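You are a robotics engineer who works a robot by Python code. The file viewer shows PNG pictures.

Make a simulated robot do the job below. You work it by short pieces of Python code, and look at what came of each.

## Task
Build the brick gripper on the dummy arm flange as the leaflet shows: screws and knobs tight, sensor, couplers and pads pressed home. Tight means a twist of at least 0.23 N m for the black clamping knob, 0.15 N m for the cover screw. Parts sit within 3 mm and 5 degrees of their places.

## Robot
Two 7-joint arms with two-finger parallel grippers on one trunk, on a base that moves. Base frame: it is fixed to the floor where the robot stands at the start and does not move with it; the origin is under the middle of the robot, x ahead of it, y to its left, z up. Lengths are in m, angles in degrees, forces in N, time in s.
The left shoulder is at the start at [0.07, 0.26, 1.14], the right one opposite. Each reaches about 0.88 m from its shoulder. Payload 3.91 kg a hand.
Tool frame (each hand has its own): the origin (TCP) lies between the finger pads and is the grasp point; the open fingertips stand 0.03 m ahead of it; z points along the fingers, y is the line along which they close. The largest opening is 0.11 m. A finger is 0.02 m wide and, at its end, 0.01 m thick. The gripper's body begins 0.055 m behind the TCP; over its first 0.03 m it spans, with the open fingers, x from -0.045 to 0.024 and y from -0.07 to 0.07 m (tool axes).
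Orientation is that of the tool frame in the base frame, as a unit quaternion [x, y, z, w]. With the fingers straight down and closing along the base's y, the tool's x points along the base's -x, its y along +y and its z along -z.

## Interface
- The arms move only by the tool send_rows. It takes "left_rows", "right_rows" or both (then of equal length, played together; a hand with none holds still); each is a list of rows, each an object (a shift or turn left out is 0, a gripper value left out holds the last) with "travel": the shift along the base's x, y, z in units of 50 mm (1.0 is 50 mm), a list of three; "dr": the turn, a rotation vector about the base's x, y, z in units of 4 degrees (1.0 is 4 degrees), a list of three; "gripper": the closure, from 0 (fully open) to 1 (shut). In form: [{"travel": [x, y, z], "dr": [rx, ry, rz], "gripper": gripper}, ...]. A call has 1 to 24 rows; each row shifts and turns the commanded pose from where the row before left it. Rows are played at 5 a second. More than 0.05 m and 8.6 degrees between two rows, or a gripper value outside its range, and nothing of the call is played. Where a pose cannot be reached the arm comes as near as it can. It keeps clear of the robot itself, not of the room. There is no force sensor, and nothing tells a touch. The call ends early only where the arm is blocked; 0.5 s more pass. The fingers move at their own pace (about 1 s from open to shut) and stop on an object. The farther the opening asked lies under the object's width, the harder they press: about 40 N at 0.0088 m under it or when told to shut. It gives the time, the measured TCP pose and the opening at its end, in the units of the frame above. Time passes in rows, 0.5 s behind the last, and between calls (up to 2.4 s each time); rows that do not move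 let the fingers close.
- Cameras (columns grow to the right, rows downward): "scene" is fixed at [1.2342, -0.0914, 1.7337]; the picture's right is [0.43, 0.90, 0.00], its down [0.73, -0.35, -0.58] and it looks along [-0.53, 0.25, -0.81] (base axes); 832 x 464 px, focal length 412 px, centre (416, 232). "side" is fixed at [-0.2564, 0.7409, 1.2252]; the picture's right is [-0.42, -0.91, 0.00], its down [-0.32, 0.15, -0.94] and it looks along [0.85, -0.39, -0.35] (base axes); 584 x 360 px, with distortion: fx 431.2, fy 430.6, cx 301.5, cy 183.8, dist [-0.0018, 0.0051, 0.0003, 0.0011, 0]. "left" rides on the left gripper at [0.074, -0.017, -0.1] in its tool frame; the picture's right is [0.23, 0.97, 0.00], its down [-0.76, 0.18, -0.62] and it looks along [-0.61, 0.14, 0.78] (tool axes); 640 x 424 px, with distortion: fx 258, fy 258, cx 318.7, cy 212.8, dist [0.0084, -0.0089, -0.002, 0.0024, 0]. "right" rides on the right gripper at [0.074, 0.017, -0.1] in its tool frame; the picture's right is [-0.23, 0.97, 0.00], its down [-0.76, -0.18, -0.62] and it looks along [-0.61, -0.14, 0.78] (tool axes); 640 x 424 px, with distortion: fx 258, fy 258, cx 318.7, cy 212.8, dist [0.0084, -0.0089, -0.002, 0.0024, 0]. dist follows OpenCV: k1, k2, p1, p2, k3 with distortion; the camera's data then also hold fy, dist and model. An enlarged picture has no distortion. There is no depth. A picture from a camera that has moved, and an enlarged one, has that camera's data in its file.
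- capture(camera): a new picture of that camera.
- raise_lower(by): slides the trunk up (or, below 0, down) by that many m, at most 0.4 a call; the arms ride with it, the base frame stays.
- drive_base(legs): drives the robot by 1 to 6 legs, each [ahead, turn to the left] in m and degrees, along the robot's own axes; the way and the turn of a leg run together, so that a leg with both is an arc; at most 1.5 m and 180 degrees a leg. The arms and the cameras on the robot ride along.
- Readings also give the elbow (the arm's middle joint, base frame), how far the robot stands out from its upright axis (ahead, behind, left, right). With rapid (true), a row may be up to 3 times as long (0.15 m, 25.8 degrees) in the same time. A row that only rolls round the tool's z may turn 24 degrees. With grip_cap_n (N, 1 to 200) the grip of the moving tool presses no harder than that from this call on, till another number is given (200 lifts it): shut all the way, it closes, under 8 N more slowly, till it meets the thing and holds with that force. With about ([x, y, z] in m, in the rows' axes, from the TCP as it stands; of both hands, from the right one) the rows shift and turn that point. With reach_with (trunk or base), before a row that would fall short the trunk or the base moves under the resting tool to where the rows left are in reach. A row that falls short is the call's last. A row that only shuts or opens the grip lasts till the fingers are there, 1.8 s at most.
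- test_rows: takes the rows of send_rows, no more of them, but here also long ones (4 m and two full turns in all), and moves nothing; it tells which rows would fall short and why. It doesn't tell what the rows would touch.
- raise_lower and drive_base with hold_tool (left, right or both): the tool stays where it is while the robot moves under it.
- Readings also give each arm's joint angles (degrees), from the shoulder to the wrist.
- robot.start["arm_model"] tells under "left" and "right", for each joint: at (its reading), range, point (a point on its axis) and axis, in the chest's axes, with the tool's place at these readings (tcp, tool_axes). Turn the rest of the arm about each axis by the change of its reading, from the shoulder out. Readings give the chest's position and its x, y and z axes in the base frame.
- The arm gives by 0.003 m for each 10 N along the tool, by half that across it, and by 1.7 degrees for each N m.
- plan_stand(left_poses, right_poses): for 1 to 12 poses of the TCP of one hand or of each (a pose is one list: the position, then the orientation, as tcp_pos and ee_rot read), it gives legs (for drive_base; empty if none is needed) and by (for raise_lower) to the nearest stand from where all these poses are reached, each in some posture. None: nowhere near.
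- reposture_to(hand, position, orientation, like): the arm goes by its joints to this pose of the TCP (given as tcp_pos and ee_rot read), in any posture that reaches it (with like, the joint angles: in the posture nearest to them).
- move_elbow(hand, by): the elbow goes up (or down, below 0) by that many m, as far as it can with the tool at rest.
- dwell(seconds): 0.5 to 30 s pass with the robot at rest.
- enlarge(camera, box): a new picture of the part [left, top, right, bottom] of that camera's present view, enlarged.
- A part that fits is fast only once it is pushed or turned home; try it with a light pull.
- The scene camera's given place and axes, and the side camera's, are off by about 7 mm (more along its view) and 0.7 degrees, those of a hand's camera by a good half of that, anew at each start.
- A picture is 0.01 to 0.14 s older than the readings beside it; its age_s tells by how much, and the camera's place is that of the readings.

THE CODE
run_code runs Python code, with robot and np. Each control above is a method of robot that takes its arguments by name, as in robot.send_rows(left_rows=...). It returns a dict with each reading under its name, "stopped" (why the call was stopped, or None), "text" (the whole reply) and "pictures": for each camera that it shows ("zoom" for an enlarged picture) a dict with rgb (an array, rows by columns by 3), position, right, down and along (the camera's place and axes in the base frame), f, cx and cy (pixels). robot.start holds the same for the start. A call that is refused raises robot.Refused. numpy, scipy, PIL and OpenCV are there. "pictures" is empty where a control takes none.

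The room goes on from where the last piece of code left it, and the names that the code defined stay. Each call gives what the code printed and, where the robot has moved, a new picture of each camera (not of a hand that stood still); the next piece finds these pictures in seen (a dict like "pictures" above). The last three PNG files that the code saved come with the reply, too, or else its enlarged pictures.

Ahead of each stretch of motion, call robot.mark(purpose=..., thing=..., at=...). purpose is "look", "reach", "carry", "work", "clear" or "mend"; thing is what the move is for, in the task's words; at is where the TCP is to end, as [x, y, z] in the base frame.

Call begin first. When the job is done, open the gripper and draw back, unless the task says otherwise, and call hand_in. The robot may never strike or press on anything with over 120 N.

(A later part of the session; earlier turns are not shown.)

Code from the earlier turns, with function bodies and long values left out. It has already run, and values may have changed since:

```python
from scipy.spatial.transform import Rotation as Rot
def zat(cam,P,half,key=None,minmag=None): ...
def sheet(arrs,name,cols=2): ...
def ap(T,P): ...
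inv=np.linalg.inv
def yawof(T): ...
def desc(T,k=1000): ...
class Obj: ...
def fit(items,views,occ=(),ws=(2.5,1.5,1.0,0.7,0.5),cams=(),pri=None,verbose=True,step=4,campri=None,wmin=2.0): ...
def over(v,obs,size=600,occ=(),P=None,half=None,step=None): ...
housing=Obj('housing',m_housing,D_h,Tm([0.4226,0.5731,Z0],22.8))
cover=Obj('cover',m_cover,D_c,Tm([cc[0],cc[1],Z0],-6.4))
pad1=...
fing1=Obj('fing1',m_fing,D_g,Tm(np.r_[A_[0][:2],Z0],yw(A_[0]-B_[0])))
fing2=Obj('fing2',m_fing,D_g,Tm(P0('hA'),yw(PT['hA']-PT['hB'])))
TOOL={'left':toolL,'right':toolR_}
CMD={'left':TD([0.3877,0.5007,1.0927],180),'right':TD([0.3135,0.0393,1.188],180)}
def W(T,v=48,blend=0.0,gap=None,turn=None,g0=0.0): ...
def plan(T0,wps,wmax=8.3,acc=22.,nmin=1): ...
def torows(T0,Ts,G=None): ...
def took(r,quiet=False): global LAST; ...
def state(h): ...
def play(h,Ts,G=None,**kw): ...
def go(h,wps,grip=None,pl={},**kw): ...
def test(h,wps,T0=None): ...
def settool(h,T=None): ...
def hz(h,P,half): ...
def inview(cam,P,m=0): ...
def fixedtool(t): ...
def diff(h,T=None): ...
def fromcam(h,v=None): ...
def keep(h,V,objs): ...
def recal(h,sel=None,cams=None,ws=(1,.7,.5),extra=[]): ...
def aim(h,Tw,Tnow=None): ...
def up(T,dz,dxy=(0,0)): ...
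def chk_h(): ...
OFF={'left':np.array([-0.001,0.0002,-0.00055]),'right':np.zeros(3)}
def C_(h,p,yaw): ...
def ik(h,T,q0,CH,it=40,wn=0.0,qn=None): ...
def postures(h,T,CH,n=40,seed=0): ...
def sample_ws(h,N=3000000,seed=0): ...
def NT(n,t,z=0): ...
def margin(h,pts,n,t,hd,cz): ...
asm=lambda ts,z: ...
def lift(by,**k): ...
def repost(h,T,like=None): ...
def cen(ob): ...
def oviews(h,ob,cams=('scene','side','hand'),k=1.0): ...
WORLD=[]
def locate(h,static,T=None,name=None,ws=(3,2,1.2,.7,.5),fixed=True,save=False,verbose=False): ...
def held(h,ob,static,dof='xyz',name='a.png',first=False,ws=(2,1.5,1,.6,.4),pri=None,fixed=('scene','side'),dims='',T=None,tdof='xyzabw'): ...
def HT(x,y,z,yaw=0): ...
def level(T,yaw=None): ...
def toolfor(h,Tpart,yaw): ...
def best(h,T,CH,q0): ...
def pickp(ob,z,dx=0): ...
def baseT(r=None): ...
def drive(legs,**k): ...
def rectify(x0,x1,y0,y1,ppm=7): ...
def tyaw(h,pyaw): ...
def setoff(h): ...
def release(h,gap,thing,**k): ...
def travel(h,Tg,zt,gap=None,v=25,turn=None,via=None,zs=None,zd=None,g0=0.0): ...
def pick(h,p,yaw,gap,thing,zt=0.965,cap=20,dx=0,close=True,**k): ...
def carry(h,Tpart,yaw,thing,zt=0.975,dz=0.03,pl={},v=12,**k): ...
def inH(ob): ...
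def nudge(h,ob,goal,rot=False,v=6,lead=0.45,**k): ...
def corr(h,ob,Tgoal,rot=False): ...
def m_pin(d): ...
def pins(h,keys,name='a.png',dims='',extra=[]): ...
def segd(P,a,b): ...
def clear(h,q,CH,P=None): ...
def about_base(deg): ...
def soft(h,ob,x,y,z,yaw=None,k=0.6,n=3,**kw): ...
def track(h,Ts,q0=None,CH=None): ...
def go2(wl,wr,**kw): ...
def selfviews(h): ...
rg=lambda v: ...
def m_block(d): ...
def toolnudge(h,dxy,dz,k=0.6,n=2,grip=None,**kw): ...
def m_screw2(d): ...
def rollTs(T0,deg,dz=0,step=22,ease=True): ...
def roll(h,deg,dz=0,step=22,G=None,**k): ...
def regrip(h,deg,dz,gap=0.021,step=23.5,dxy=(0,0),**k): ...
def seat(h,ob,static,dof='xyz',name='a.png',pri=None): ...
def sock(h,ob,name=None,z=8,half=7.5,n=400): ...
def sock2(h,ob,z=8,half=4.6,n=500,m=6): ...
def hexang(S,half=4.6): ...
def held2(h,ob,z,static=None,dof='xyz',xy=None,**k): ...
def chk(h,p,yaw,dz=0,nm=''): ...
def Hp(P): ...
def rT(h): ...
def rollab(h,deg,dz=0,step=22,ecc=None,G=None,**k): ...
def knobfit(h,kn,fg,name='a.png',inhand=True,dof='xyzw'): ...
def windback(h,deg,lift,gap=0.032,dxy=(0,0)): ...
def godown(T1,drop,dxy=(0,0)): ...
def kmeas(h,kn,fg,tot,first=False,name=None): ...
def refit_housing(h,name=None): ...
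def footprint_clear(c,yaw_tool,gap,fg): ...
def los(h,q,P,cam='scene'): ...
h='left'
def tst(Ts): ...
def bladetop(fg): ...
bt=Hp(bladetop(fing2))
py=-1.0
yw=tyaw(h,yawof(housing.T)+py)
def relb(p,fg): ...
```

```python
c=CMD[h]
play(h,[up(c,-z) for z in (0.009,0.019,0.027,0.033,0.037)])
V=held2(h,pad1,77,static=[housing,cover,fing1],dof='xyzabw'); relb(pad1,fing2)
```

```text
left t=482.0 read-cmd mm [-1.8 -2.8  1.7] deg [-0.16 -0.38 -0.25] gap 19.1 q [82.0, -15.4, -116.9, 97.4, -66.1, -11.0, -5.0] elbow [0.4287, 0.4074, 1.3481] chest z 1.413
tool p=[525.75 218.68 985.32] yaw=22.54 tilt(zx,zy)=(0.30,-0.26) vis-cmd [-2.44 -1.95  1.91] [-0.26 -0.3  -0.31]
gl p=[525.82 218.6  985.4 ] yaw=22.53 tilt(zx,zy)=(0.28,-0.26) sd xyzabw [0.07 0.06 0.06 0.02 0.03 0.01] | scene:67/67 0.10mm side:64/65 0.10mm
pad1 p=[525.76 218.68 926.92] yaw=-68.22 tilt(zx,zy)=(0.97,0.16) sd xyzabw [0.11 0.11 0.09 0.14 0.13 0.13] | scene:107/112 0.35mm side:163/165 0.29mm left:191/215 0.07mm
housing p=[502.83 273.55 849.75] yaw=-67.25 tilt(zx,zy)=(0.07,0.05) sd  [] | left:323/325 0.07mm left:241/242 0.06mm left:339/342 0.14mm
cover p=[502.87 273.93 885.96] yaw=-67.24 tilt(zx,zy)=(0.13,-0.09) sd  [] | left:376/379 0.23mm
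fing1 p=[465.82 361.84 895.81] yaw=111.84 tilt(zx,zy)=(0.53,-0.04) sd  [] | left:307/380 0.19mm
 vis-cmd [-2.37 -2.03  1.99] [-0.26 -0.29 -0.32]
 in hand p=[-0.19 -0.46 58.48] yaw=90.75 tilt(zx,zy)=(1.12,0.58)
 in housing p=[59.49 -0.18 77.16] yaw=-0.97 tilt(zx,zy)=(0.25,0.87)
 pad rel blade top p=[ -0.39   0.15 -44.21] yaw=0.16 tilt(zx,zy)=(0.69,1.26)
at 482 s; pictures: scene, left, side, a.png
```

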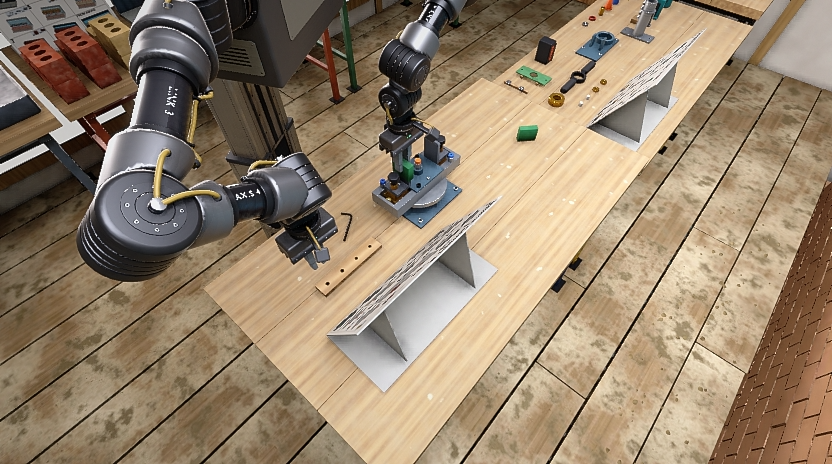

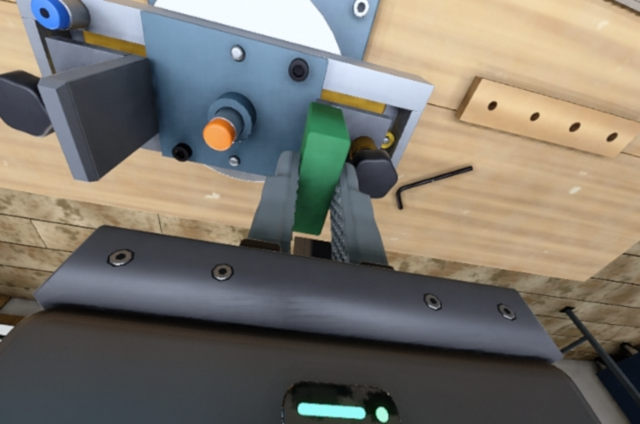

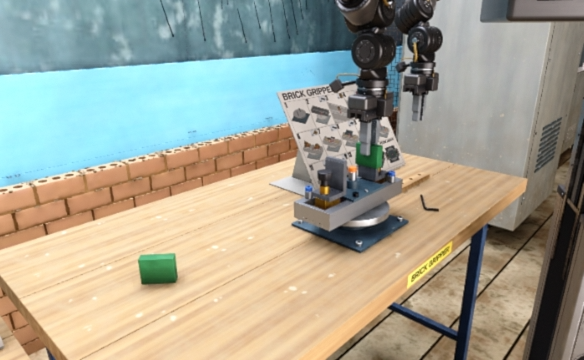

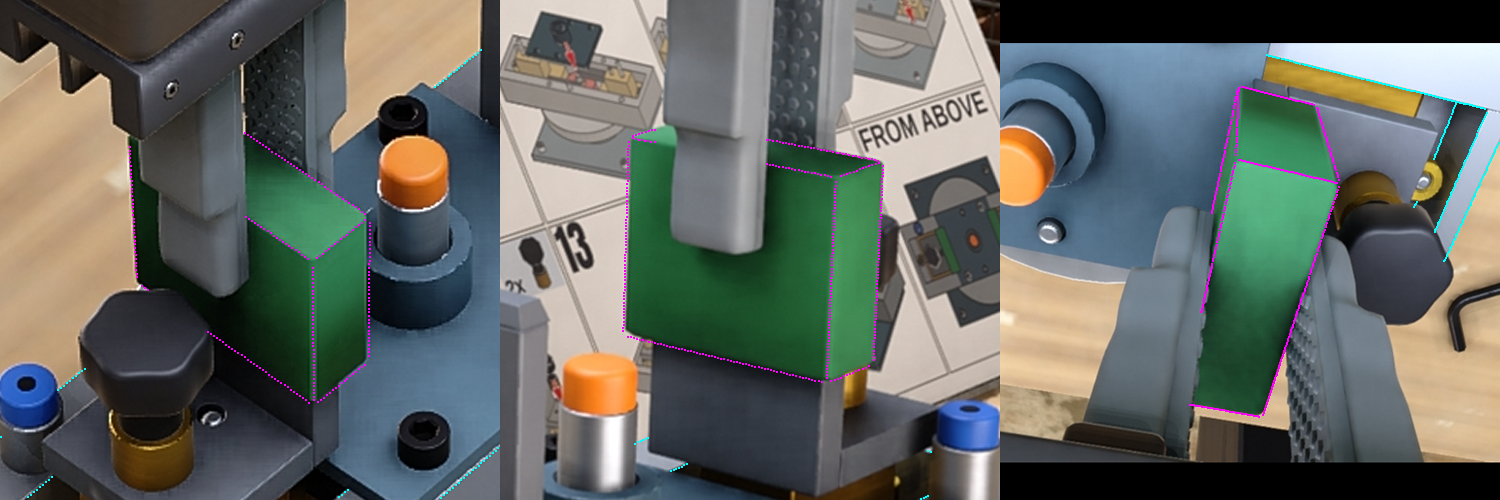

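```python
c=CMD[h]; p=c[:3,3]
robot.mark(purpose='work',thing='green pad',at=[float(p[0]),float(p[1]),float(p[2])])
play(h,[up(c,-z) for z in (0.002,0.004,0.006)])
V=held2(h,pad1,76.6,static=[housing,cover,fing1],dof='xyzabw'); relb(pad1,fing2)
```

```text
left t=483.0 read-cmd mm [-2.2 -2.9  7.7] deg [ 0.14 -0.67 -0.36] gap 19.1 q [81.9, -15.4, -116.9, 97.4, -66.0, -11.3, -5.0] elbow [0.4274, 0.4101, 1.3476] chest z 1.4123
tool p=[525.32 218.48 985.21] yaw=22.48 tilt(zx,zy)=(0.65,-0.11) vis-cmd [-2.87 -2.14  7.8 ] [-0.11 -0.65 -0.36]
gl p=[525.28 218.49 985.15] yaw=22.47 tilt(zx,zy)=(0.65,-0.11) sd xyzabw [0.07 0.06 0.05 0.02 0.03 0.01] | scene:67/67 0.05mm side:65/65 0.11mm
pad1 p=[525.3  218.65 926.37] yaw=-68.30 tilt(zx,zy)=(0.75,-0.03) sd xyzabw [0.14 0.11 0.09 0.14 0.15 0.13] | scene:107/111 0.20mm side:162/165 0.35mm left:197/216 0.09mm
housing p=[502.83 273.55 849.75] yaw=-67.25 tilt(zx,zy)=(0.07,0.05) sd  [] | left:323/324 0.07mm left:244/247 0.08mm left:342/343 0.10mm
cover p=[502.87 273.93 885.96] yaw=-67.24 tilt(zx,zy)=(0.13,-0.09) sd  [] | left:379/380 0.25mm
fing1 p=[465.82 361.84 895.81] yaw=111.84 tilt(zx,zy)=(0.53,-0.04) sd  [] | left:309/381 0.21mm
 vis-cmd [-2.91 -2.14  7.74] [-0.1  -0.65 -0.38]
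 in hand p=[-0.5  -0.49 58.77] yaw=90.78 tilt(zx,zy)=(1.25,0.67)
 in housing p=[59.34 -0.62 76.6 ] yaw=-1.05 tilt(zx,zy)=(0.34,0.60)
 pad rel blade top p=[ -0.54  -0.3  -44.75] yaw=0.08 tilt(zx,zy)=(0.79,0.99)
at 483 s; pictures: scene, side, a.png
```

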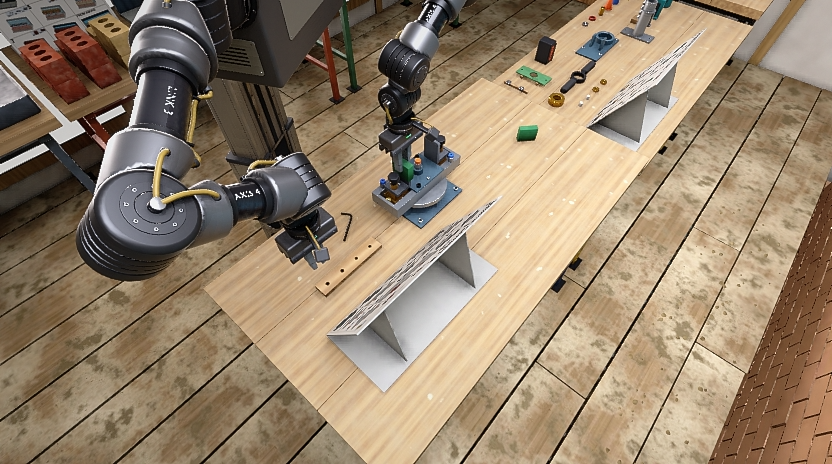

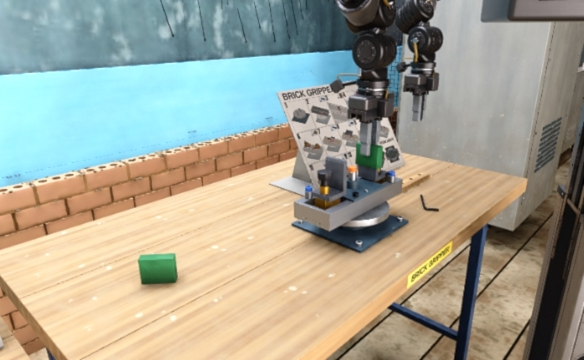

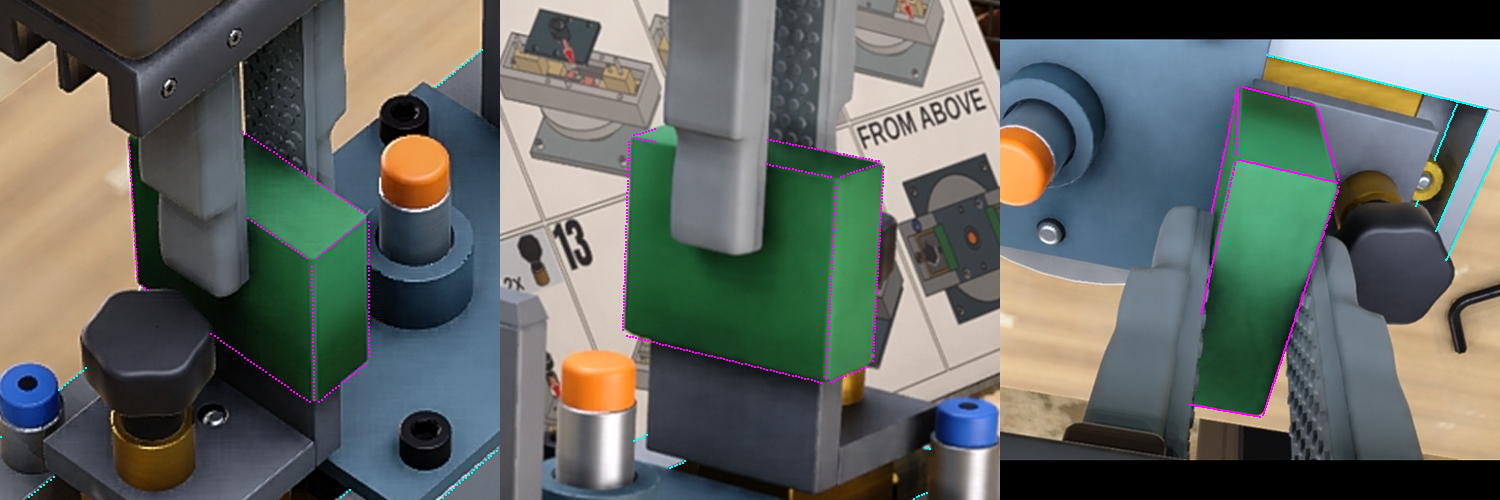

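```python
c=CMD[h]
play(h,[up(c,-z) for z in (0.0016,0.0032)])
V=held2(h,pad1,76.3,static=[housing,cover,fing1],dof='xyzabw'); relb(pad1,fing2)
```

```text
left t=483.7 read-cmd mm [-2.2 -2.9 10.8] deg [ 0.11 -0.56 -0.48] gap 19.1 q [81.9, -15.5, -116.9, 97.0, -66.1, -11.1, -5.3] elbow [0.4279, 0.407, 1.3466] chest z 1.4118
tool p=[525.3  218.44 985.16] yaw=22.43 tilt(zx,zy)=(0.62,-0.02) vis-cmd [-2.89 -2.19 10.95] [-0.01 -0.62 -0.42]
gl p=[525.28 218.41 985.1 ] yaw=22.42 tilt(zx,zy)=(0.62,-0.00) sd xyzabw [0.07 0.06 0.05 0.02 0.03 0.01] | scene:67/67 0.06mm side:65/65 0.12mm
pad1 p=[525.39 218.66 926.41] yaw=-68.30 tilt(zx,zy)=(0.69,-0.06) sd xyzabw [0.13 0.1  0.09 0.13 0.15 0.13] | scene:107/111 0.24mm side:162/165 0.34mm left:197/215 0.08mm
housing p=[502.83 273.55 849.75] yaw=-67.25 tilt(zx,zy)=(0.07,0.05) sd  [] | left:325/326 0.06mm left:244/247 0.06mm left:340/341 0.10mm
cover p=[502.87 273.93 885.96] yaw=-67.24 tilt(zx,zy)=(0.13,-0.09) sd  [] | left:379/380 0.26mm
fing1 p=[465.82 361.84 895.81] yaw=111.84 tilt(zx,zy)=(0.53,-0.04) sd  [] | left:311/380 0.21mm
 vis-cmd [-2.91 -2.21 10.88] [ 0.   -0.62 -0.43]
 in hand p=[-0.39 -0.42 58.68] yaw=90.72 tilt(zx,zy)=(1.18,0.56)
 in housing p=[59.36 -0.53 76.64] yaw=-1.05 tilt(zx,zy)=(0.34,0.53)
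 pad rel blade top p=[ -0.52  -0.21 -44.72] yaw=0.08 tilt(zx,zy)=(0.79,0.92)
at 484 s; pictures: scene, side, a.png
```

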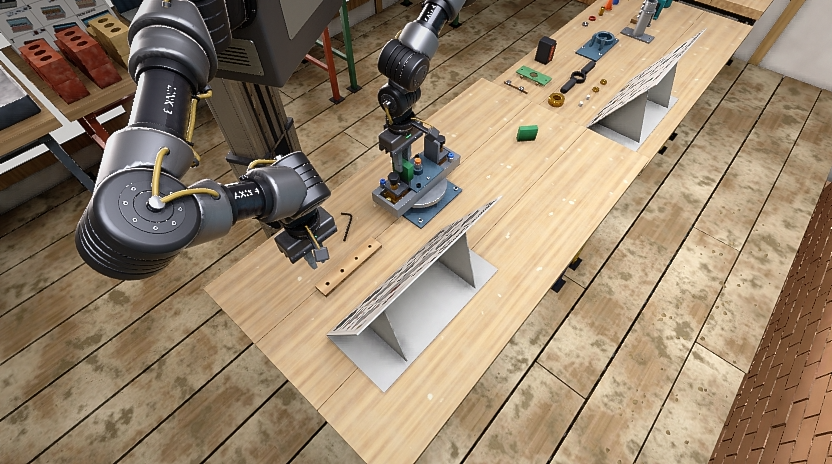

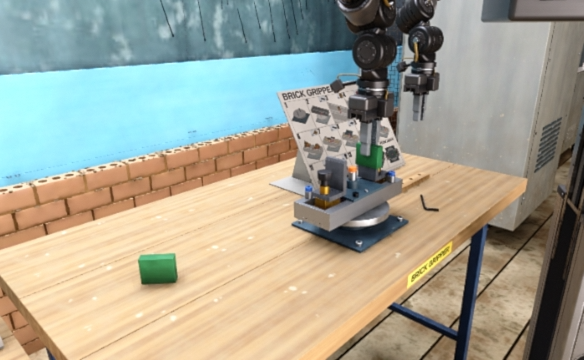

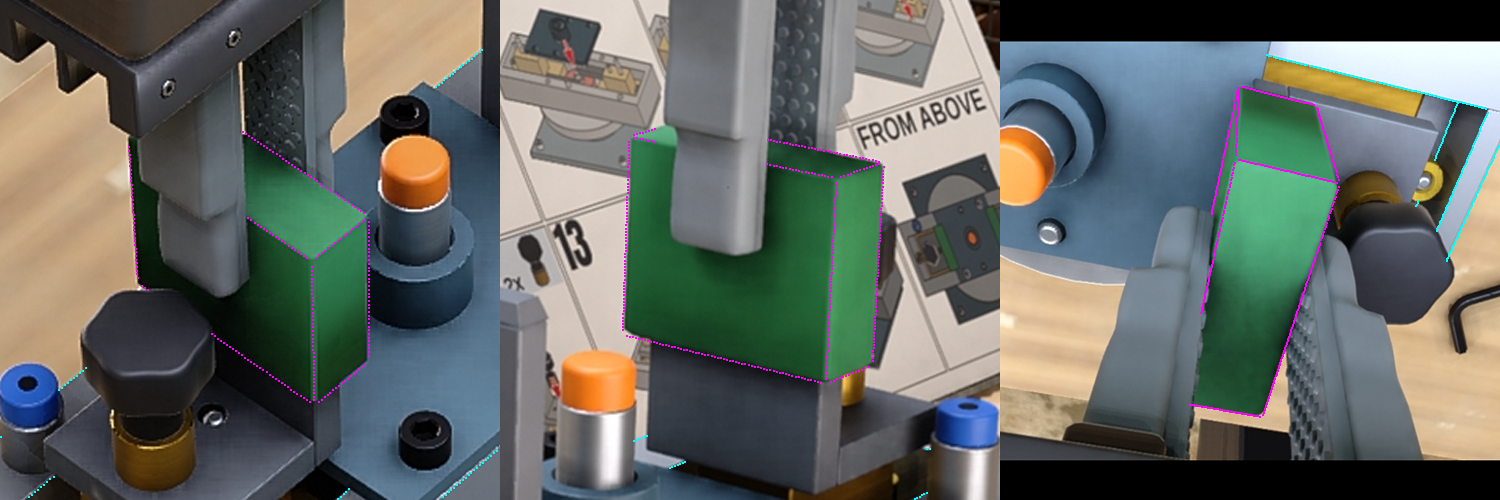

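```python
c=CMD[h]
play(h,[up(c,z) for z in (0.005,0.010,0.0137)])
V=held2(h,pad1,77.5,static=[housing,cover,fing1],dof='xyzabw'); relb(pad1,fing2)
T0=fing2.T.copy(); Vv={fing2.name:oviews(h,fing2,('scene','side'))}; fit([(fing2,'xyzabw','')],Vv,WORLD+[pad1,TOOL[h]],ws=(2,1.5,1,.6)); print(desc(inv(housing.T)@fing2.T)); fing2.T=T0
```

```text
left t=484.7 read-cmd mm [-1.7 -2.5 -2.4] deg [ 0.05 -0.22 -0.36] gap 19.1 q [82.0, -15.5, -116.7, 97.5, -66.4, -11.0, -4.8] elbow [0.431, 0.4077, 1.3467] chest z 1.4114
tool p=[525.68 218.89 987.35] yaw=22.48 tilt(zx,zy)=(0.24,-0.04) vis-cmd [-2.51 -1.74 -0.57] [-0.04 -0.24 -0.37]
gl p=[525.74 218.8  987.24] yaw=22.47 tilt(zx,zy)=(0.21,-0.01) sd xyzabw [0.07 0.06 0.06 0.02 0.03 0.01] | scene:68/68 0.08mm side:65/65 0.12mm
pad1 p=[525.34 219.   928.48] yaw=-68.29 tilt(zx,zy)=(1.17,-0.05) sd xyzabw [0.14 0.11 0.1  0.14 0.17 0.14] | scene:110/116 0.42mm side:162/164 0.32mm left:200/218 0.10mm
housing p=[502.83 273.55 849.75] yaw=-67.25 tilt(zx,zy)=(0.07,0.05) sd  [] | left:318/320 0.07mm left:243/243 0.06mm left:334/339 0.13mm
cover p=[502.87 273.93 885.96] yaw=-67.24 tilt(zx,zy)=(0.13,-0.09) sd  [] | left:376/377 0.28mm
fing1 p=[465.82 361.84 895.81] yaw=111.84 tilt(zx,zy)=(0.53,-0.04) sd  [] | left:311/372 0.20mm
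 vis-cmd [-2.45 -1.82 -0.67] [-0.01 -0.21 -0.38]
 in hand p=[-0.49 -0.43 58.76] yaw=90.76 tilt(zx,zy)=(1.25,0.58)
 in housing p=[59.03 -0.45 78.72] yaw=-1.04 tilt(zx,zy)=(0.51,0.97)
 pad rel blade top p=[ -0.83  -0.12 -42.64] yaw=0.09 tilt(zx,zy)=(0.95,1.37)
fing2 p=[539.44 184.93 896.15] yaw=-68.18 tilt(zx,zy)=(-0.06,-0.17) sd xyzabw [0.17 0.12 0.11 0.21 0.31 0.19] | scene:140/140 0.12mm side:124/126 0.16mm
p=[95.89 -0.57 46.37] yaw=-0.93 tilt(zx,zy)=(0.15,-0.20)
at 485 s; pictures: scene, left, side, a.png
```

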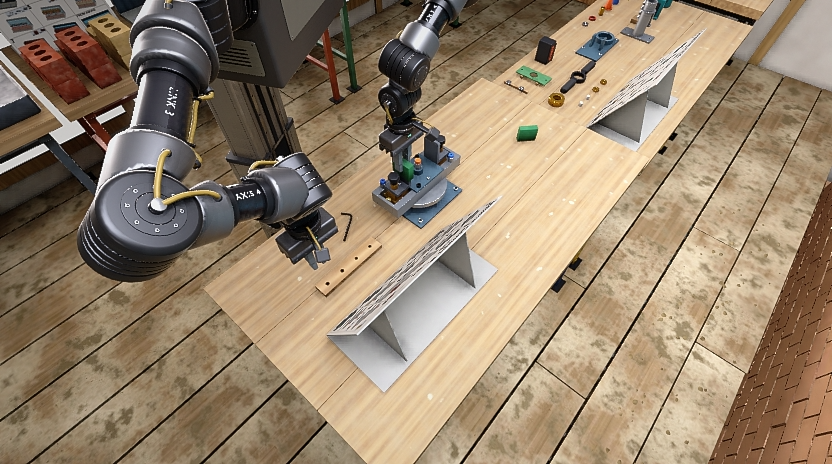

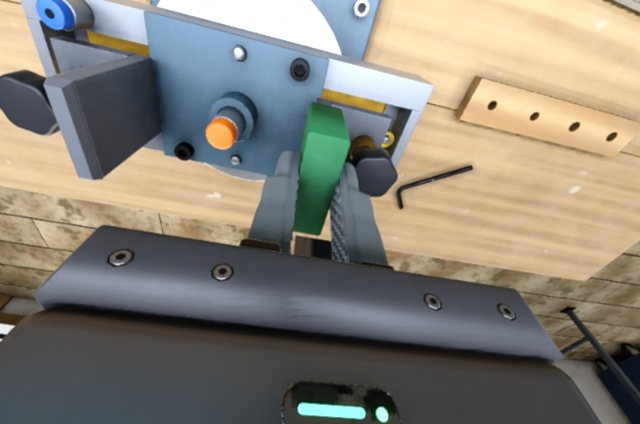

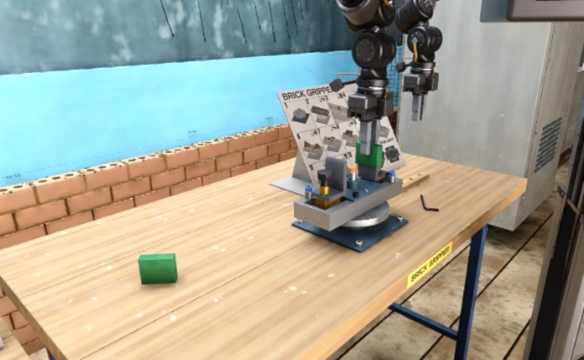

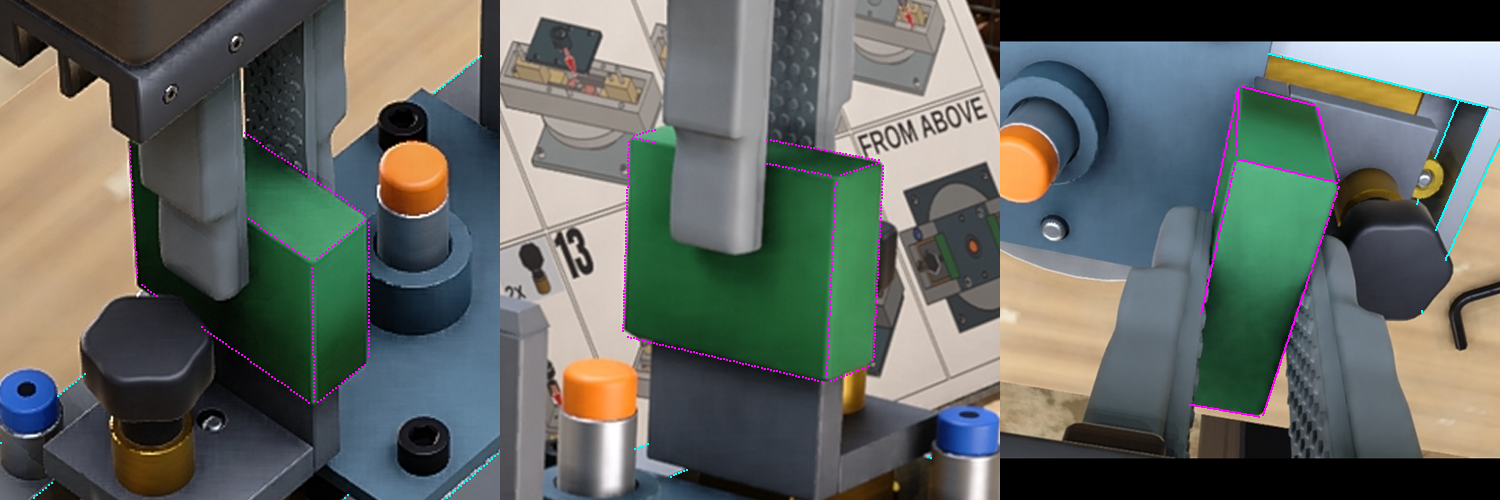

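```python
c=CMD[h]; p=c[:3,3]
robot.mark(purpose='mend',thing='green pad',at=[float(p[0]),float(p[1]),float(p[2]+0.048)])
play(h,[up(c,z) for z in (0.008,0.022,0.038,0.048)])
V=held(h,pad1,[housing,cover,fing1,fing2],dof='xyzabw',T=rT(h),name='a.png')
fing2.pri=[1.5,1.5,.4,.5,.5,1]
Vv={fing2.name:oviews(h,fing2,('scene','side'))}; fit([(fing2,'xyzabw','')],Vv,WORLD+[pad1,TOOL[h]],ws=(2,1.5,1,.6)); print(desc(inv(housing.T)@fing2.T), Hp(bladetop(fing2)))
relb(pad1,fing2)
P=cen(pad1)[0]-np.array([0,0,0.02])
vs=[zat('side',P,0.045),zat('scene',P,0.045)]
sheet([over(v,[],800,P=P,half=0.05) for v in vs],'b.png',2)
```

```text
left t=486.2 read-cmd mm [-2.7 -1.7 -0.9] deg [ 0.05 -0.22 -0.36] gap 19.1 q [88.4, -14.8, -112.2, 103.6, -69.1, -6.7, 0.1] elbow [0.4301, 0.4143, 1.3882] chest z 1.4099
tool p=[ 524.7   219.29 1035.67] yaw=22.47 tilt(zx,zy)=(0.19,-0.08) vis-cmd [-3.49 -1.34 -0.24] [-0.07 -0.19 -0.38]
gl p=[ 524.63  219.34 1035.71] yaw=22.46 tilt(zx,zy)=(0.22,-0.10) sd xyzabw [0.08 0.06 0.07 0.02 0.03 0.01] | scene:75/75 0.12mm side:68/68 0.13mm
pad1 p=[524.5  219.52 976.76] yaw=-68.21 tilt(zx,zy)=(0.85,-0.03) sd xyzabw [0.11 0.1  0.08 0.14 0.13 0.15] | scene:130/130 0.20mm side:167/168 0.22mm left:198/215 0.11mm
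housing p=[502.83 273.55 849.75] yaw=-67.25 tilt(zx,zy)=(0.07,0.05) sd  [] | left:312/313 0.10mm left:231/233 0.07mm left:366/367 0.14mm
cover p=[502.87 273.93 885.96] yaw=-67.24 tilt(zx,zy)=(0.13,-0.09) sd  [] | left:388/390 0.25mm
fing1 p=[465.82 361.84 895.81] yaw=111.84 tilt(zx,zy)=(0.53,-0.04) sd  [] | left:299/344 0.23mm
fing2 p=[539.3  184.56 895.79] yaw=-68.39 tilt(zx,zy)=(-0.45,0.33) sd  [] | left:133/140 0.23mm
 vis-cmd [-3.56 -1.28 -0.2 ] [-0.1  -0.22 -0.38]
 in hand p=[-0.22 -0.4  58.95] yaw=90.68 tilt(zx,zy)=(0.93,0.53)
 in housing p=[ 58.23  -1.1  126.99] yaw=-0.96 tilt(zx,zy)=(0.37,0.68)
fing2 p=[539.45 184.88 896.17] yaw=-68.34 tilt(zx,zy)=(-0.47,0.24) sd xyzabw [0.16 0.11 0.12 0.13 0.22 0.16] | scene:189/190 0.13mm side:248/252 0.22mm
p=[95.95 -0.58 46.39] yaw=-1.09 tilt(zx,zy)=(-0.39,-0.43) [ 59.3806  -0.4538 121.7862]
 pad rel blade top p=[-1.1  -0.62  5.21] yaw=0.13 tilt(zx,zy)=(0.74,1.12)
at 486 s; pictures: scene, left, side, a.png, b.png
```

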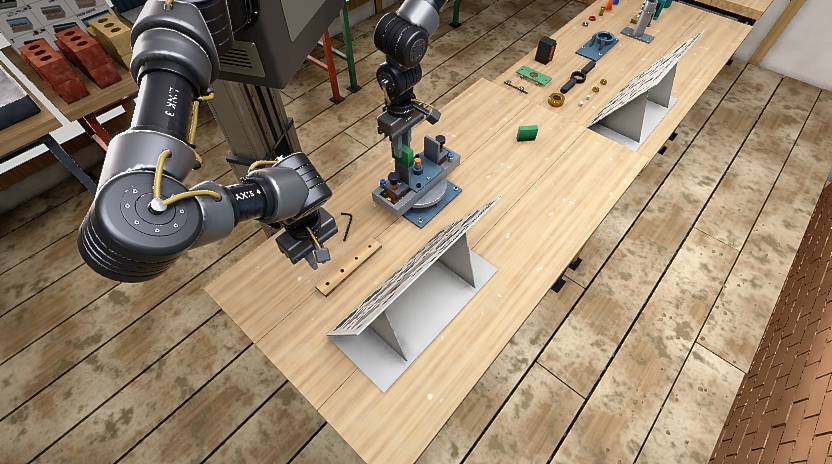

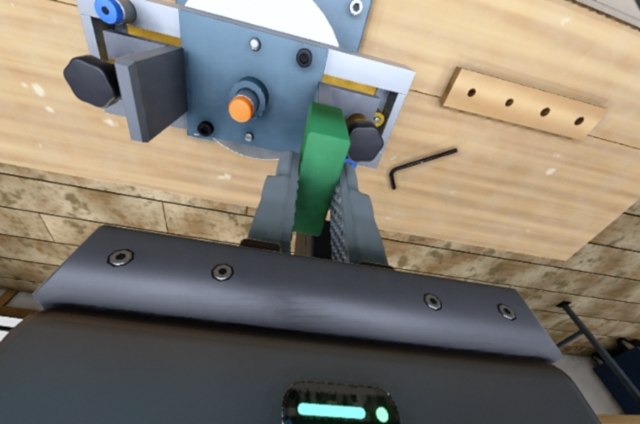

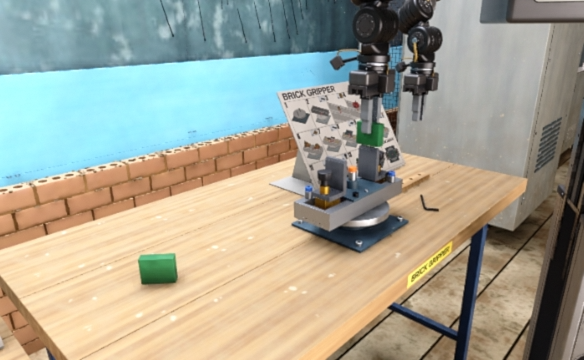

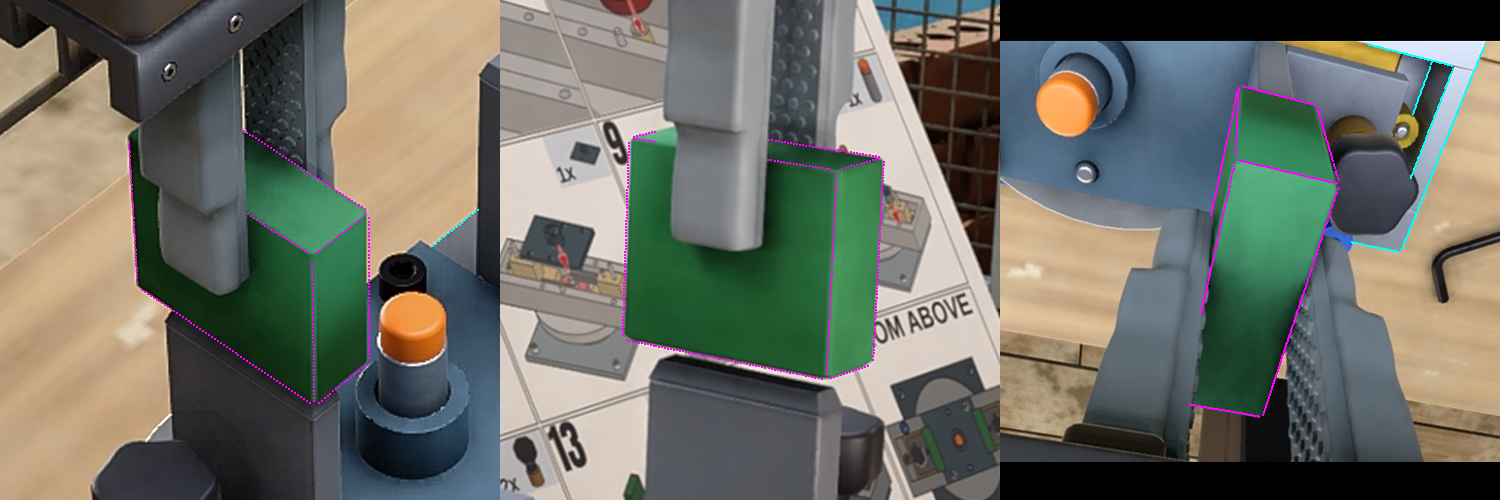

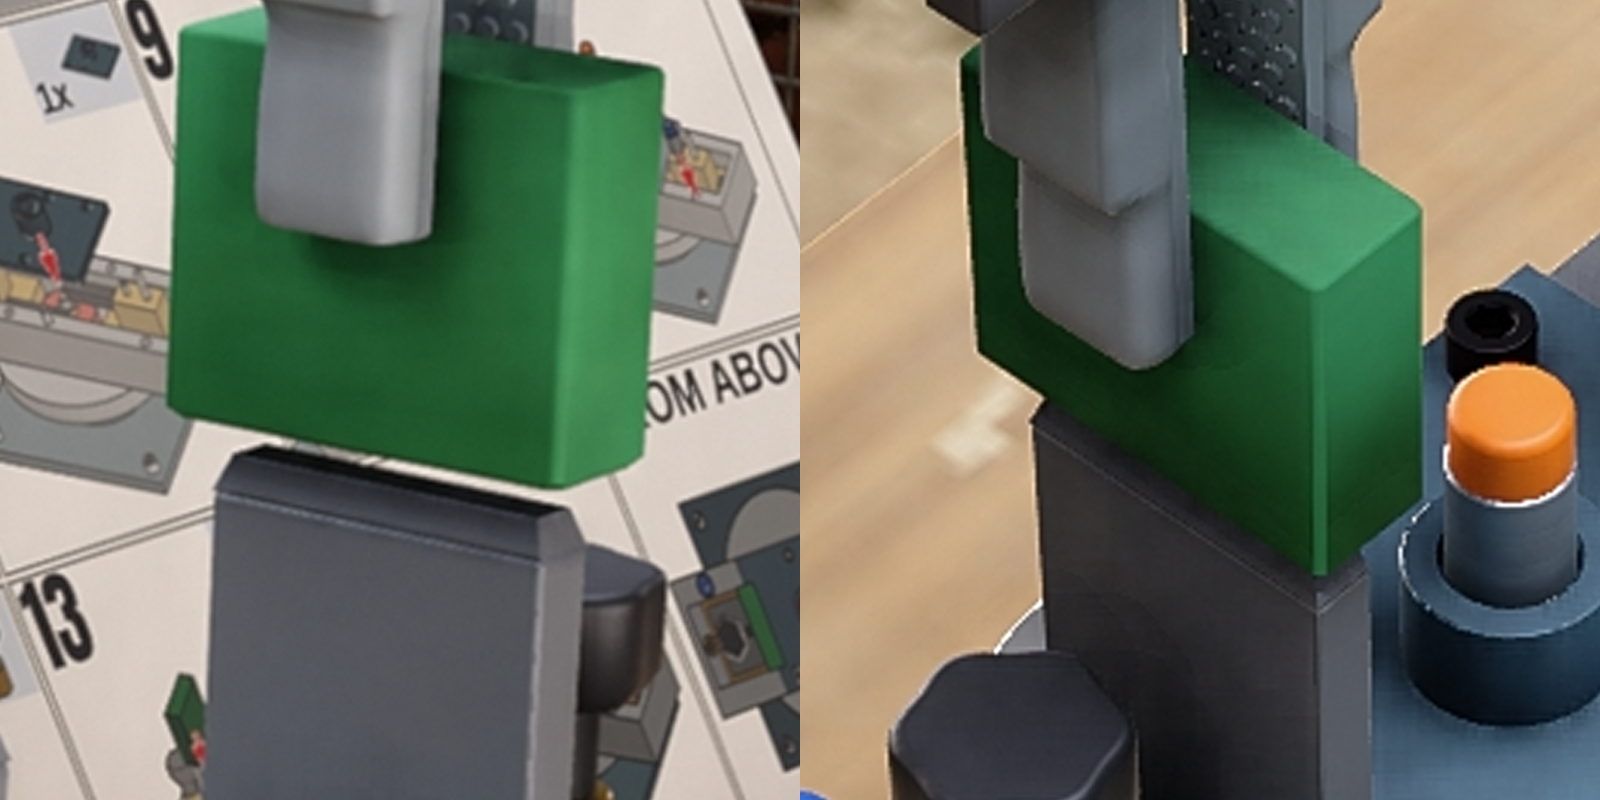

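```python
c=CMD[h]
def tiltabout(T,P,a,b):
    R=Rot.from_rotvec(housing.T[:3,:3]@np.radians([a,b,0])).as_matrix(); M=np.eye(4); M[:3,:3]=R; M[:3,3]=P-R@P; return M@T
c1=tiltabout(c,ap(pad1.T,(0,0,0.02)),0.8,-0.35)
d=housing.T[:3,:3]@np.array([0.0005,0.0,0]); c1=up(c1,0,d[:2])
p=c1[:3,3]; robot.mark(purpose='mend',thing='green pad',at=[float(p[0]),float(p[1]),float(p[2]-0.051)])
play(h,[up(c1,-z) for z in (0.002,0.006,0.013,0.024,0.035,0.043,0.049,0.0525)])
V=held2(h,pad1,77,static=[housing,cover,fing1],dof='xyzabw',xy=(59.4,-0.4)); relb(pad1,fing2)
```

```text
left t=488.1 read-cmd mm [-1.5 -2.3  2.8] deg [-0.05  0.04 -0.36] gap 19.1 q [82.4, -15.4, -117.0, 98.4, -65.9, -11.5, -4.2] elbow [0.4312, 0.4081, 1.3498] chest z 1.41
tool p=[524.99 218.62 985.24] yaw=22.50 tilt(zx,zy)=(0.83,-0.07) vis-cmd [-2.79 -1.55  1.78] [-0.06  0.04 -0.35]
gl p=[524.96 218.59 985.17] yaw=22.48 tilt(zx,zy)=(0.83,-0.06) sd xyzabw [0.07 0.06 0.06 0.02 0.03 0.01] | scene:67/67 0.10mm side:65/65 0.21mm
pad1 p=[525.28 218.77 926.51] yaw=-68.15 tilt(zx,zy)=(0.46,-0.00) sd xyzabw [0.14 0.11 0.09 0.14 0.15 0.13] | scene:106/111 0.24mm side:157/165 0.29mm left:197/215 0.08mm
housing p=[502.83 273.55 849.75] yaw=-67.25 tilt(zx,zy)=(0.07,0.05) sd  [] | left:326/326 0.06mm left:237/239 0.09mm left:339/340 0.11mm
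cover p=[502.87 273.93 885.96] yaw=-67.24 tilt(zx,zy)=(0.13,-0.09) sd  [] | left:380/381 0.28mm
fing1 p=[465.82 361.84 895.81] yaw=111.84 tilt(zx,zy)=(0.53,-0.04) sd  [] | left:312/381 0.23mm
 vis-cmd [-2.83 -1.58  1.71] [-0.04  0.04 -0.37]
 in hand p=[-0.4  -0.42 58.66] yaw=90.63 tilt(zx,zy)=(1.17,0.55)
 in housing p=[59.22 -0.59 76.74] yaw=-0.89 tilt(zx,zy)=(0.20,0.34)
 pad rel blade top p=[ -0.46  -0.48 -45.04] yaw=0.20 tilt(zx,zy)=(0.57,0.77)
at 488 s; pictures: scene, left, side, a.png
```

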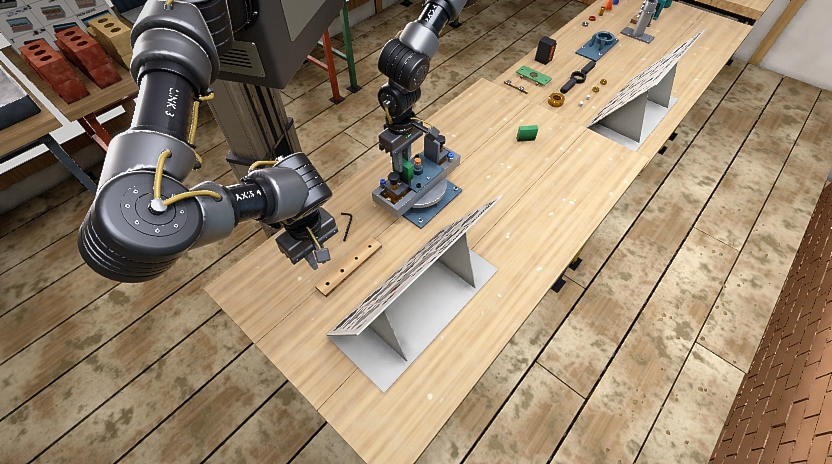

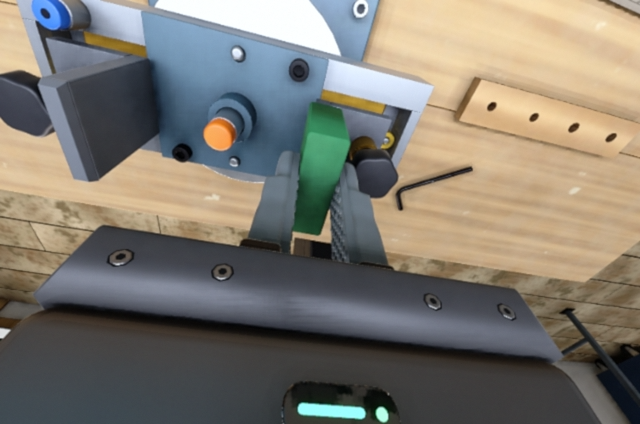

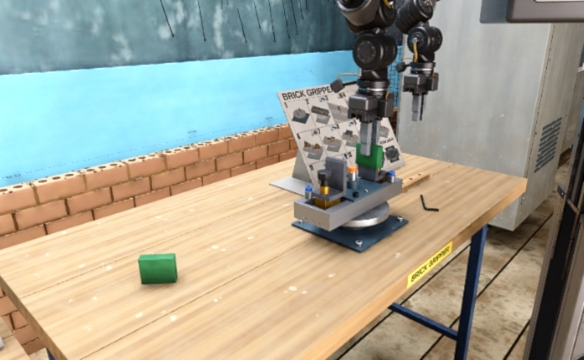

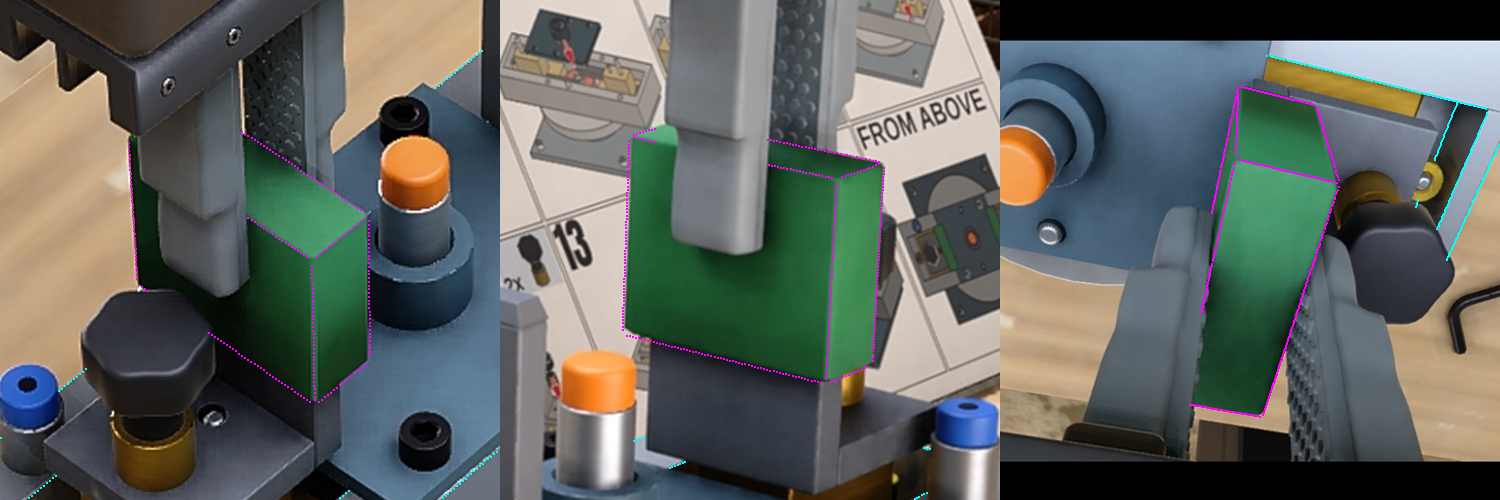

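```python
c=CMD[h]; p=c[:3,3]
robot.mark(purpose='work',thing='green pad',at=[float(p[0]),float(p[1]),float(p[2])])
play(h,[up(c,-z) for z in (0.003,0.006,0.009)])
V=held2(h,pad1,76.3,static=[housing,cover,fing1],dof='xyzabw'); relb(pad1,fing2)
```

```text
left t=488.9 read-cmd mm [-1.4 -2.4 11.7] deg [ 0.06  0.06 -0.36] gap 19.1 q [82.3, -15.5, -117.0, 97.7, -66.0, -11.2, -4.6] elbow [0.4278, 0.4077, 1.3511] chest z 1.4104
tool p=[525.09 218.54 985.21] yaw=22.49 tilt(zx,zy)=(0.76,0.01) vis-cmd [-2.7  -1.64 10.75] [ 0.03  0.12 -0.36]
gl p=[525.04 218.54 985.12] yaw=22.47 tilt(zx,zy)=(0.76,0.02) sd xyzabw [0.07 0.06 0.05 0.02 0.03 0.01] | scene:67/67 0.05mm side:65/65 0.13mm
pad1 p=[525.2  218.78 926.38] yaw=-68.17 tilt(zx,zy)=(0.61,-0.08) sd xyzabw [0.13 0.1  0.09 0.14 0.15 0.13] | scene:107/111 0.25mm side:162/164 0.34mm left:200/215 0.10mm
housing p=[502.83 273.55 849.75] yaw=-67.25 tilt(zx,zy)=(0.07,0.05) sd  [] | left:325/325 0.05mm left:236/238 0.07mm left:340/341 0.10mm
cover p=[502.87 273.93 885.96] yaw=-67.24 tilt(zx,zy)=(0.13,-0.09) sd  [] | left:381/381 0.26mm
fing1 p=[465.82 361.84 895.81] yaw=111.84 tilt(zx,zy)=(0.53,-0.04) sd  [] | left:311/380 0.20mm
 vis-cmd [-2.75 -1.64 10.66] [ 0.04  0.11 -0.38]
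 in hand p=[-0.48 -0.44 58.74] yaw=90.65 tilt(zx,zy)=(1.25,0.58)
 in housing p=[59.17 -0.66 76.61] yaw=-0.92 tilt(zx,zy)=(0.33,0.45)
 pad rel blade top p=[ -0.5   -0.55 -45.17] yaw=0.17 tilt(zx,zy)=(0.70,0.89)
at 489 s; pictures: scene, side, a.png
```

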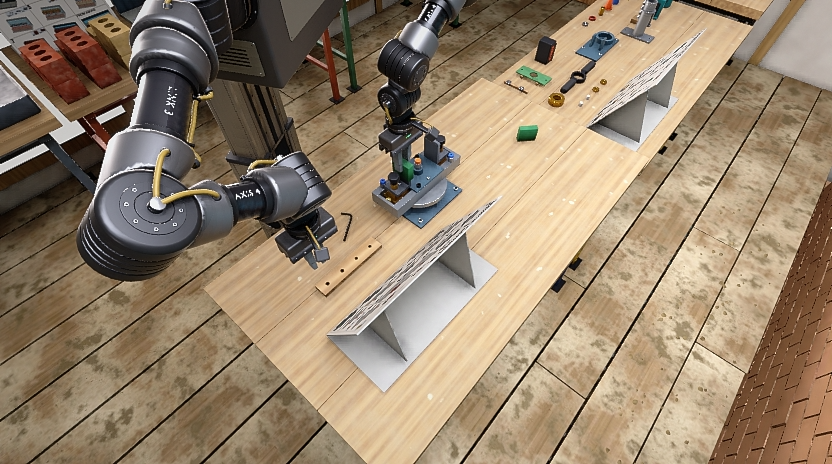

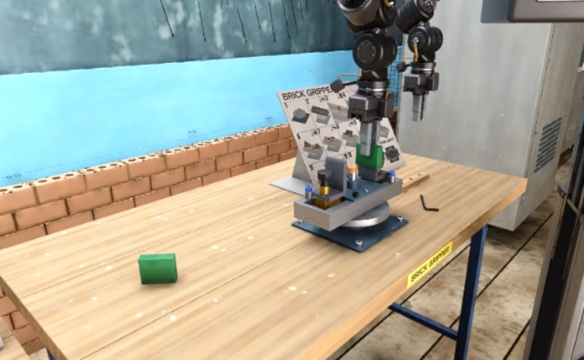

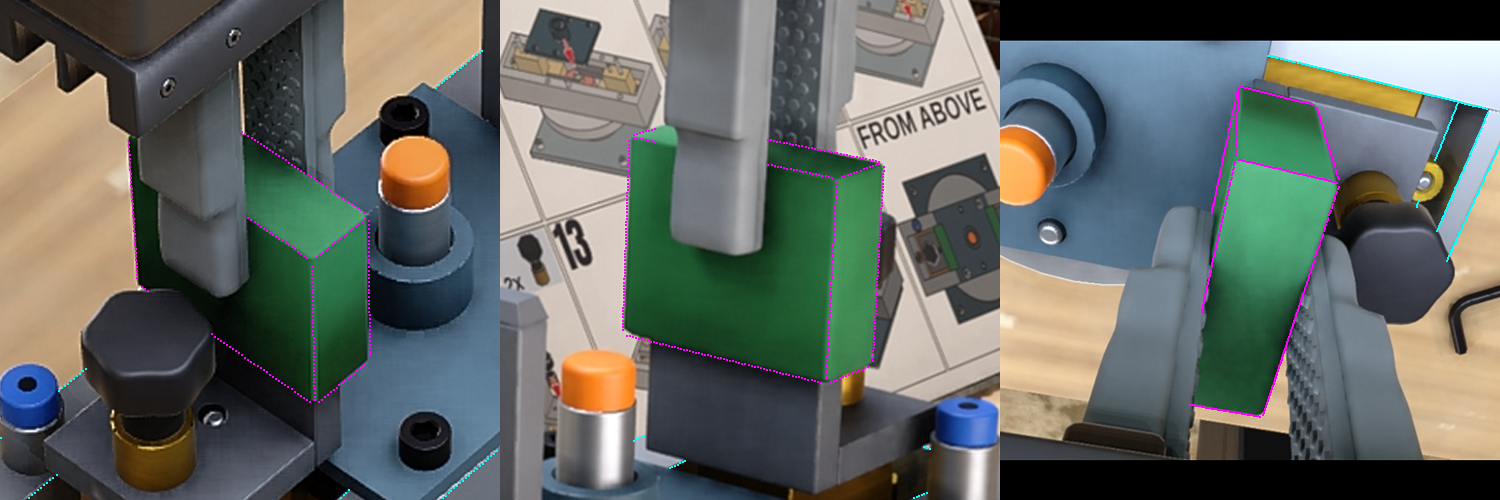

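```python
c=CMD[h]
play(h,[up(c,-z) for z in (0.0025,0.005)])
V=held2(h,pad1,76.3,static=[housing,cover,fing1],dof='xyzabw'); relb(pad1,fing2)
```

```text
left t=489.5 read-cmd mm [-1.4 -2.4 16.7] deg [ 0.2  -0.03 -0.36] gap 19.1 q [82.3, -15.5, -117.0, 97.6, -66.0, -11.3, -4.8] elbow [0.4325, 0.4069, 1.3483] chest z 1.4097
tool p=[525.08 218.49 985.14] yaw=22.45 tilt(zx,zy)=(0.90,0.07) vis-cmd [-2.71 -1.68 15.68] [ 0.09 -0.03 -0.4 ]
gl p=[525.03 218.49 985.04] yaw=22.43 tilt(zx,zy)=(0.90,0.08) sd xyzabw [0.07 0.06 0.05 0.02 0.03 0.01] | scene:67/67 0.06mm side:65/65 0.13mm
pad1 p=[525.25 218.78 926.37] yaw=-68.14 tilt(zx,zy)=(0.61,-0.11) sd xyzabw [0.14 0.11 0.09 0.14 0.15 0.13] | scene:106/111 0.26mm side:163/164 0.34mm left:202/217 0.11mm
housing p=[502.83 273.55 849.75] yaw=-67.25 tilt(zx,zy)=(0.07,0.05) sd  [] | left:326/326 0.05mm left:239/242 0.06mm left:341/342 0.11mm
cover p=[502.87 273.93 885.96] yaw=-67.24 tilt(zx,zy)=(0.13,-0.09) sd  [] | left:380/381 0.27mm
fing1 p=[465.82 361.84 895.81] yaw=111.84 tilt(zx,zy)=(0.53,-0.04) sd  [] | left:306/380 0.19mm
 vis-cmd [-2.76 -1.68 15.59] [ 0.1  -0.03 -0.42]
 in hand p=[-0.58 -0.46 58.67] yaw=90.58 tilt(zx,zy)=(1.40,0.60)
 in housing p=[59.19 -0.61 76.61] yaw=-0.89 tilt(zx,zy)=(0.35,0.44)
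 pad rel blade top p=[ -0.48  -0.51 -45.18] yaw=0.20 tilt(zx,zy)=(0.73,0.88)
at 490 s; pictures: scene, side, a.png
```

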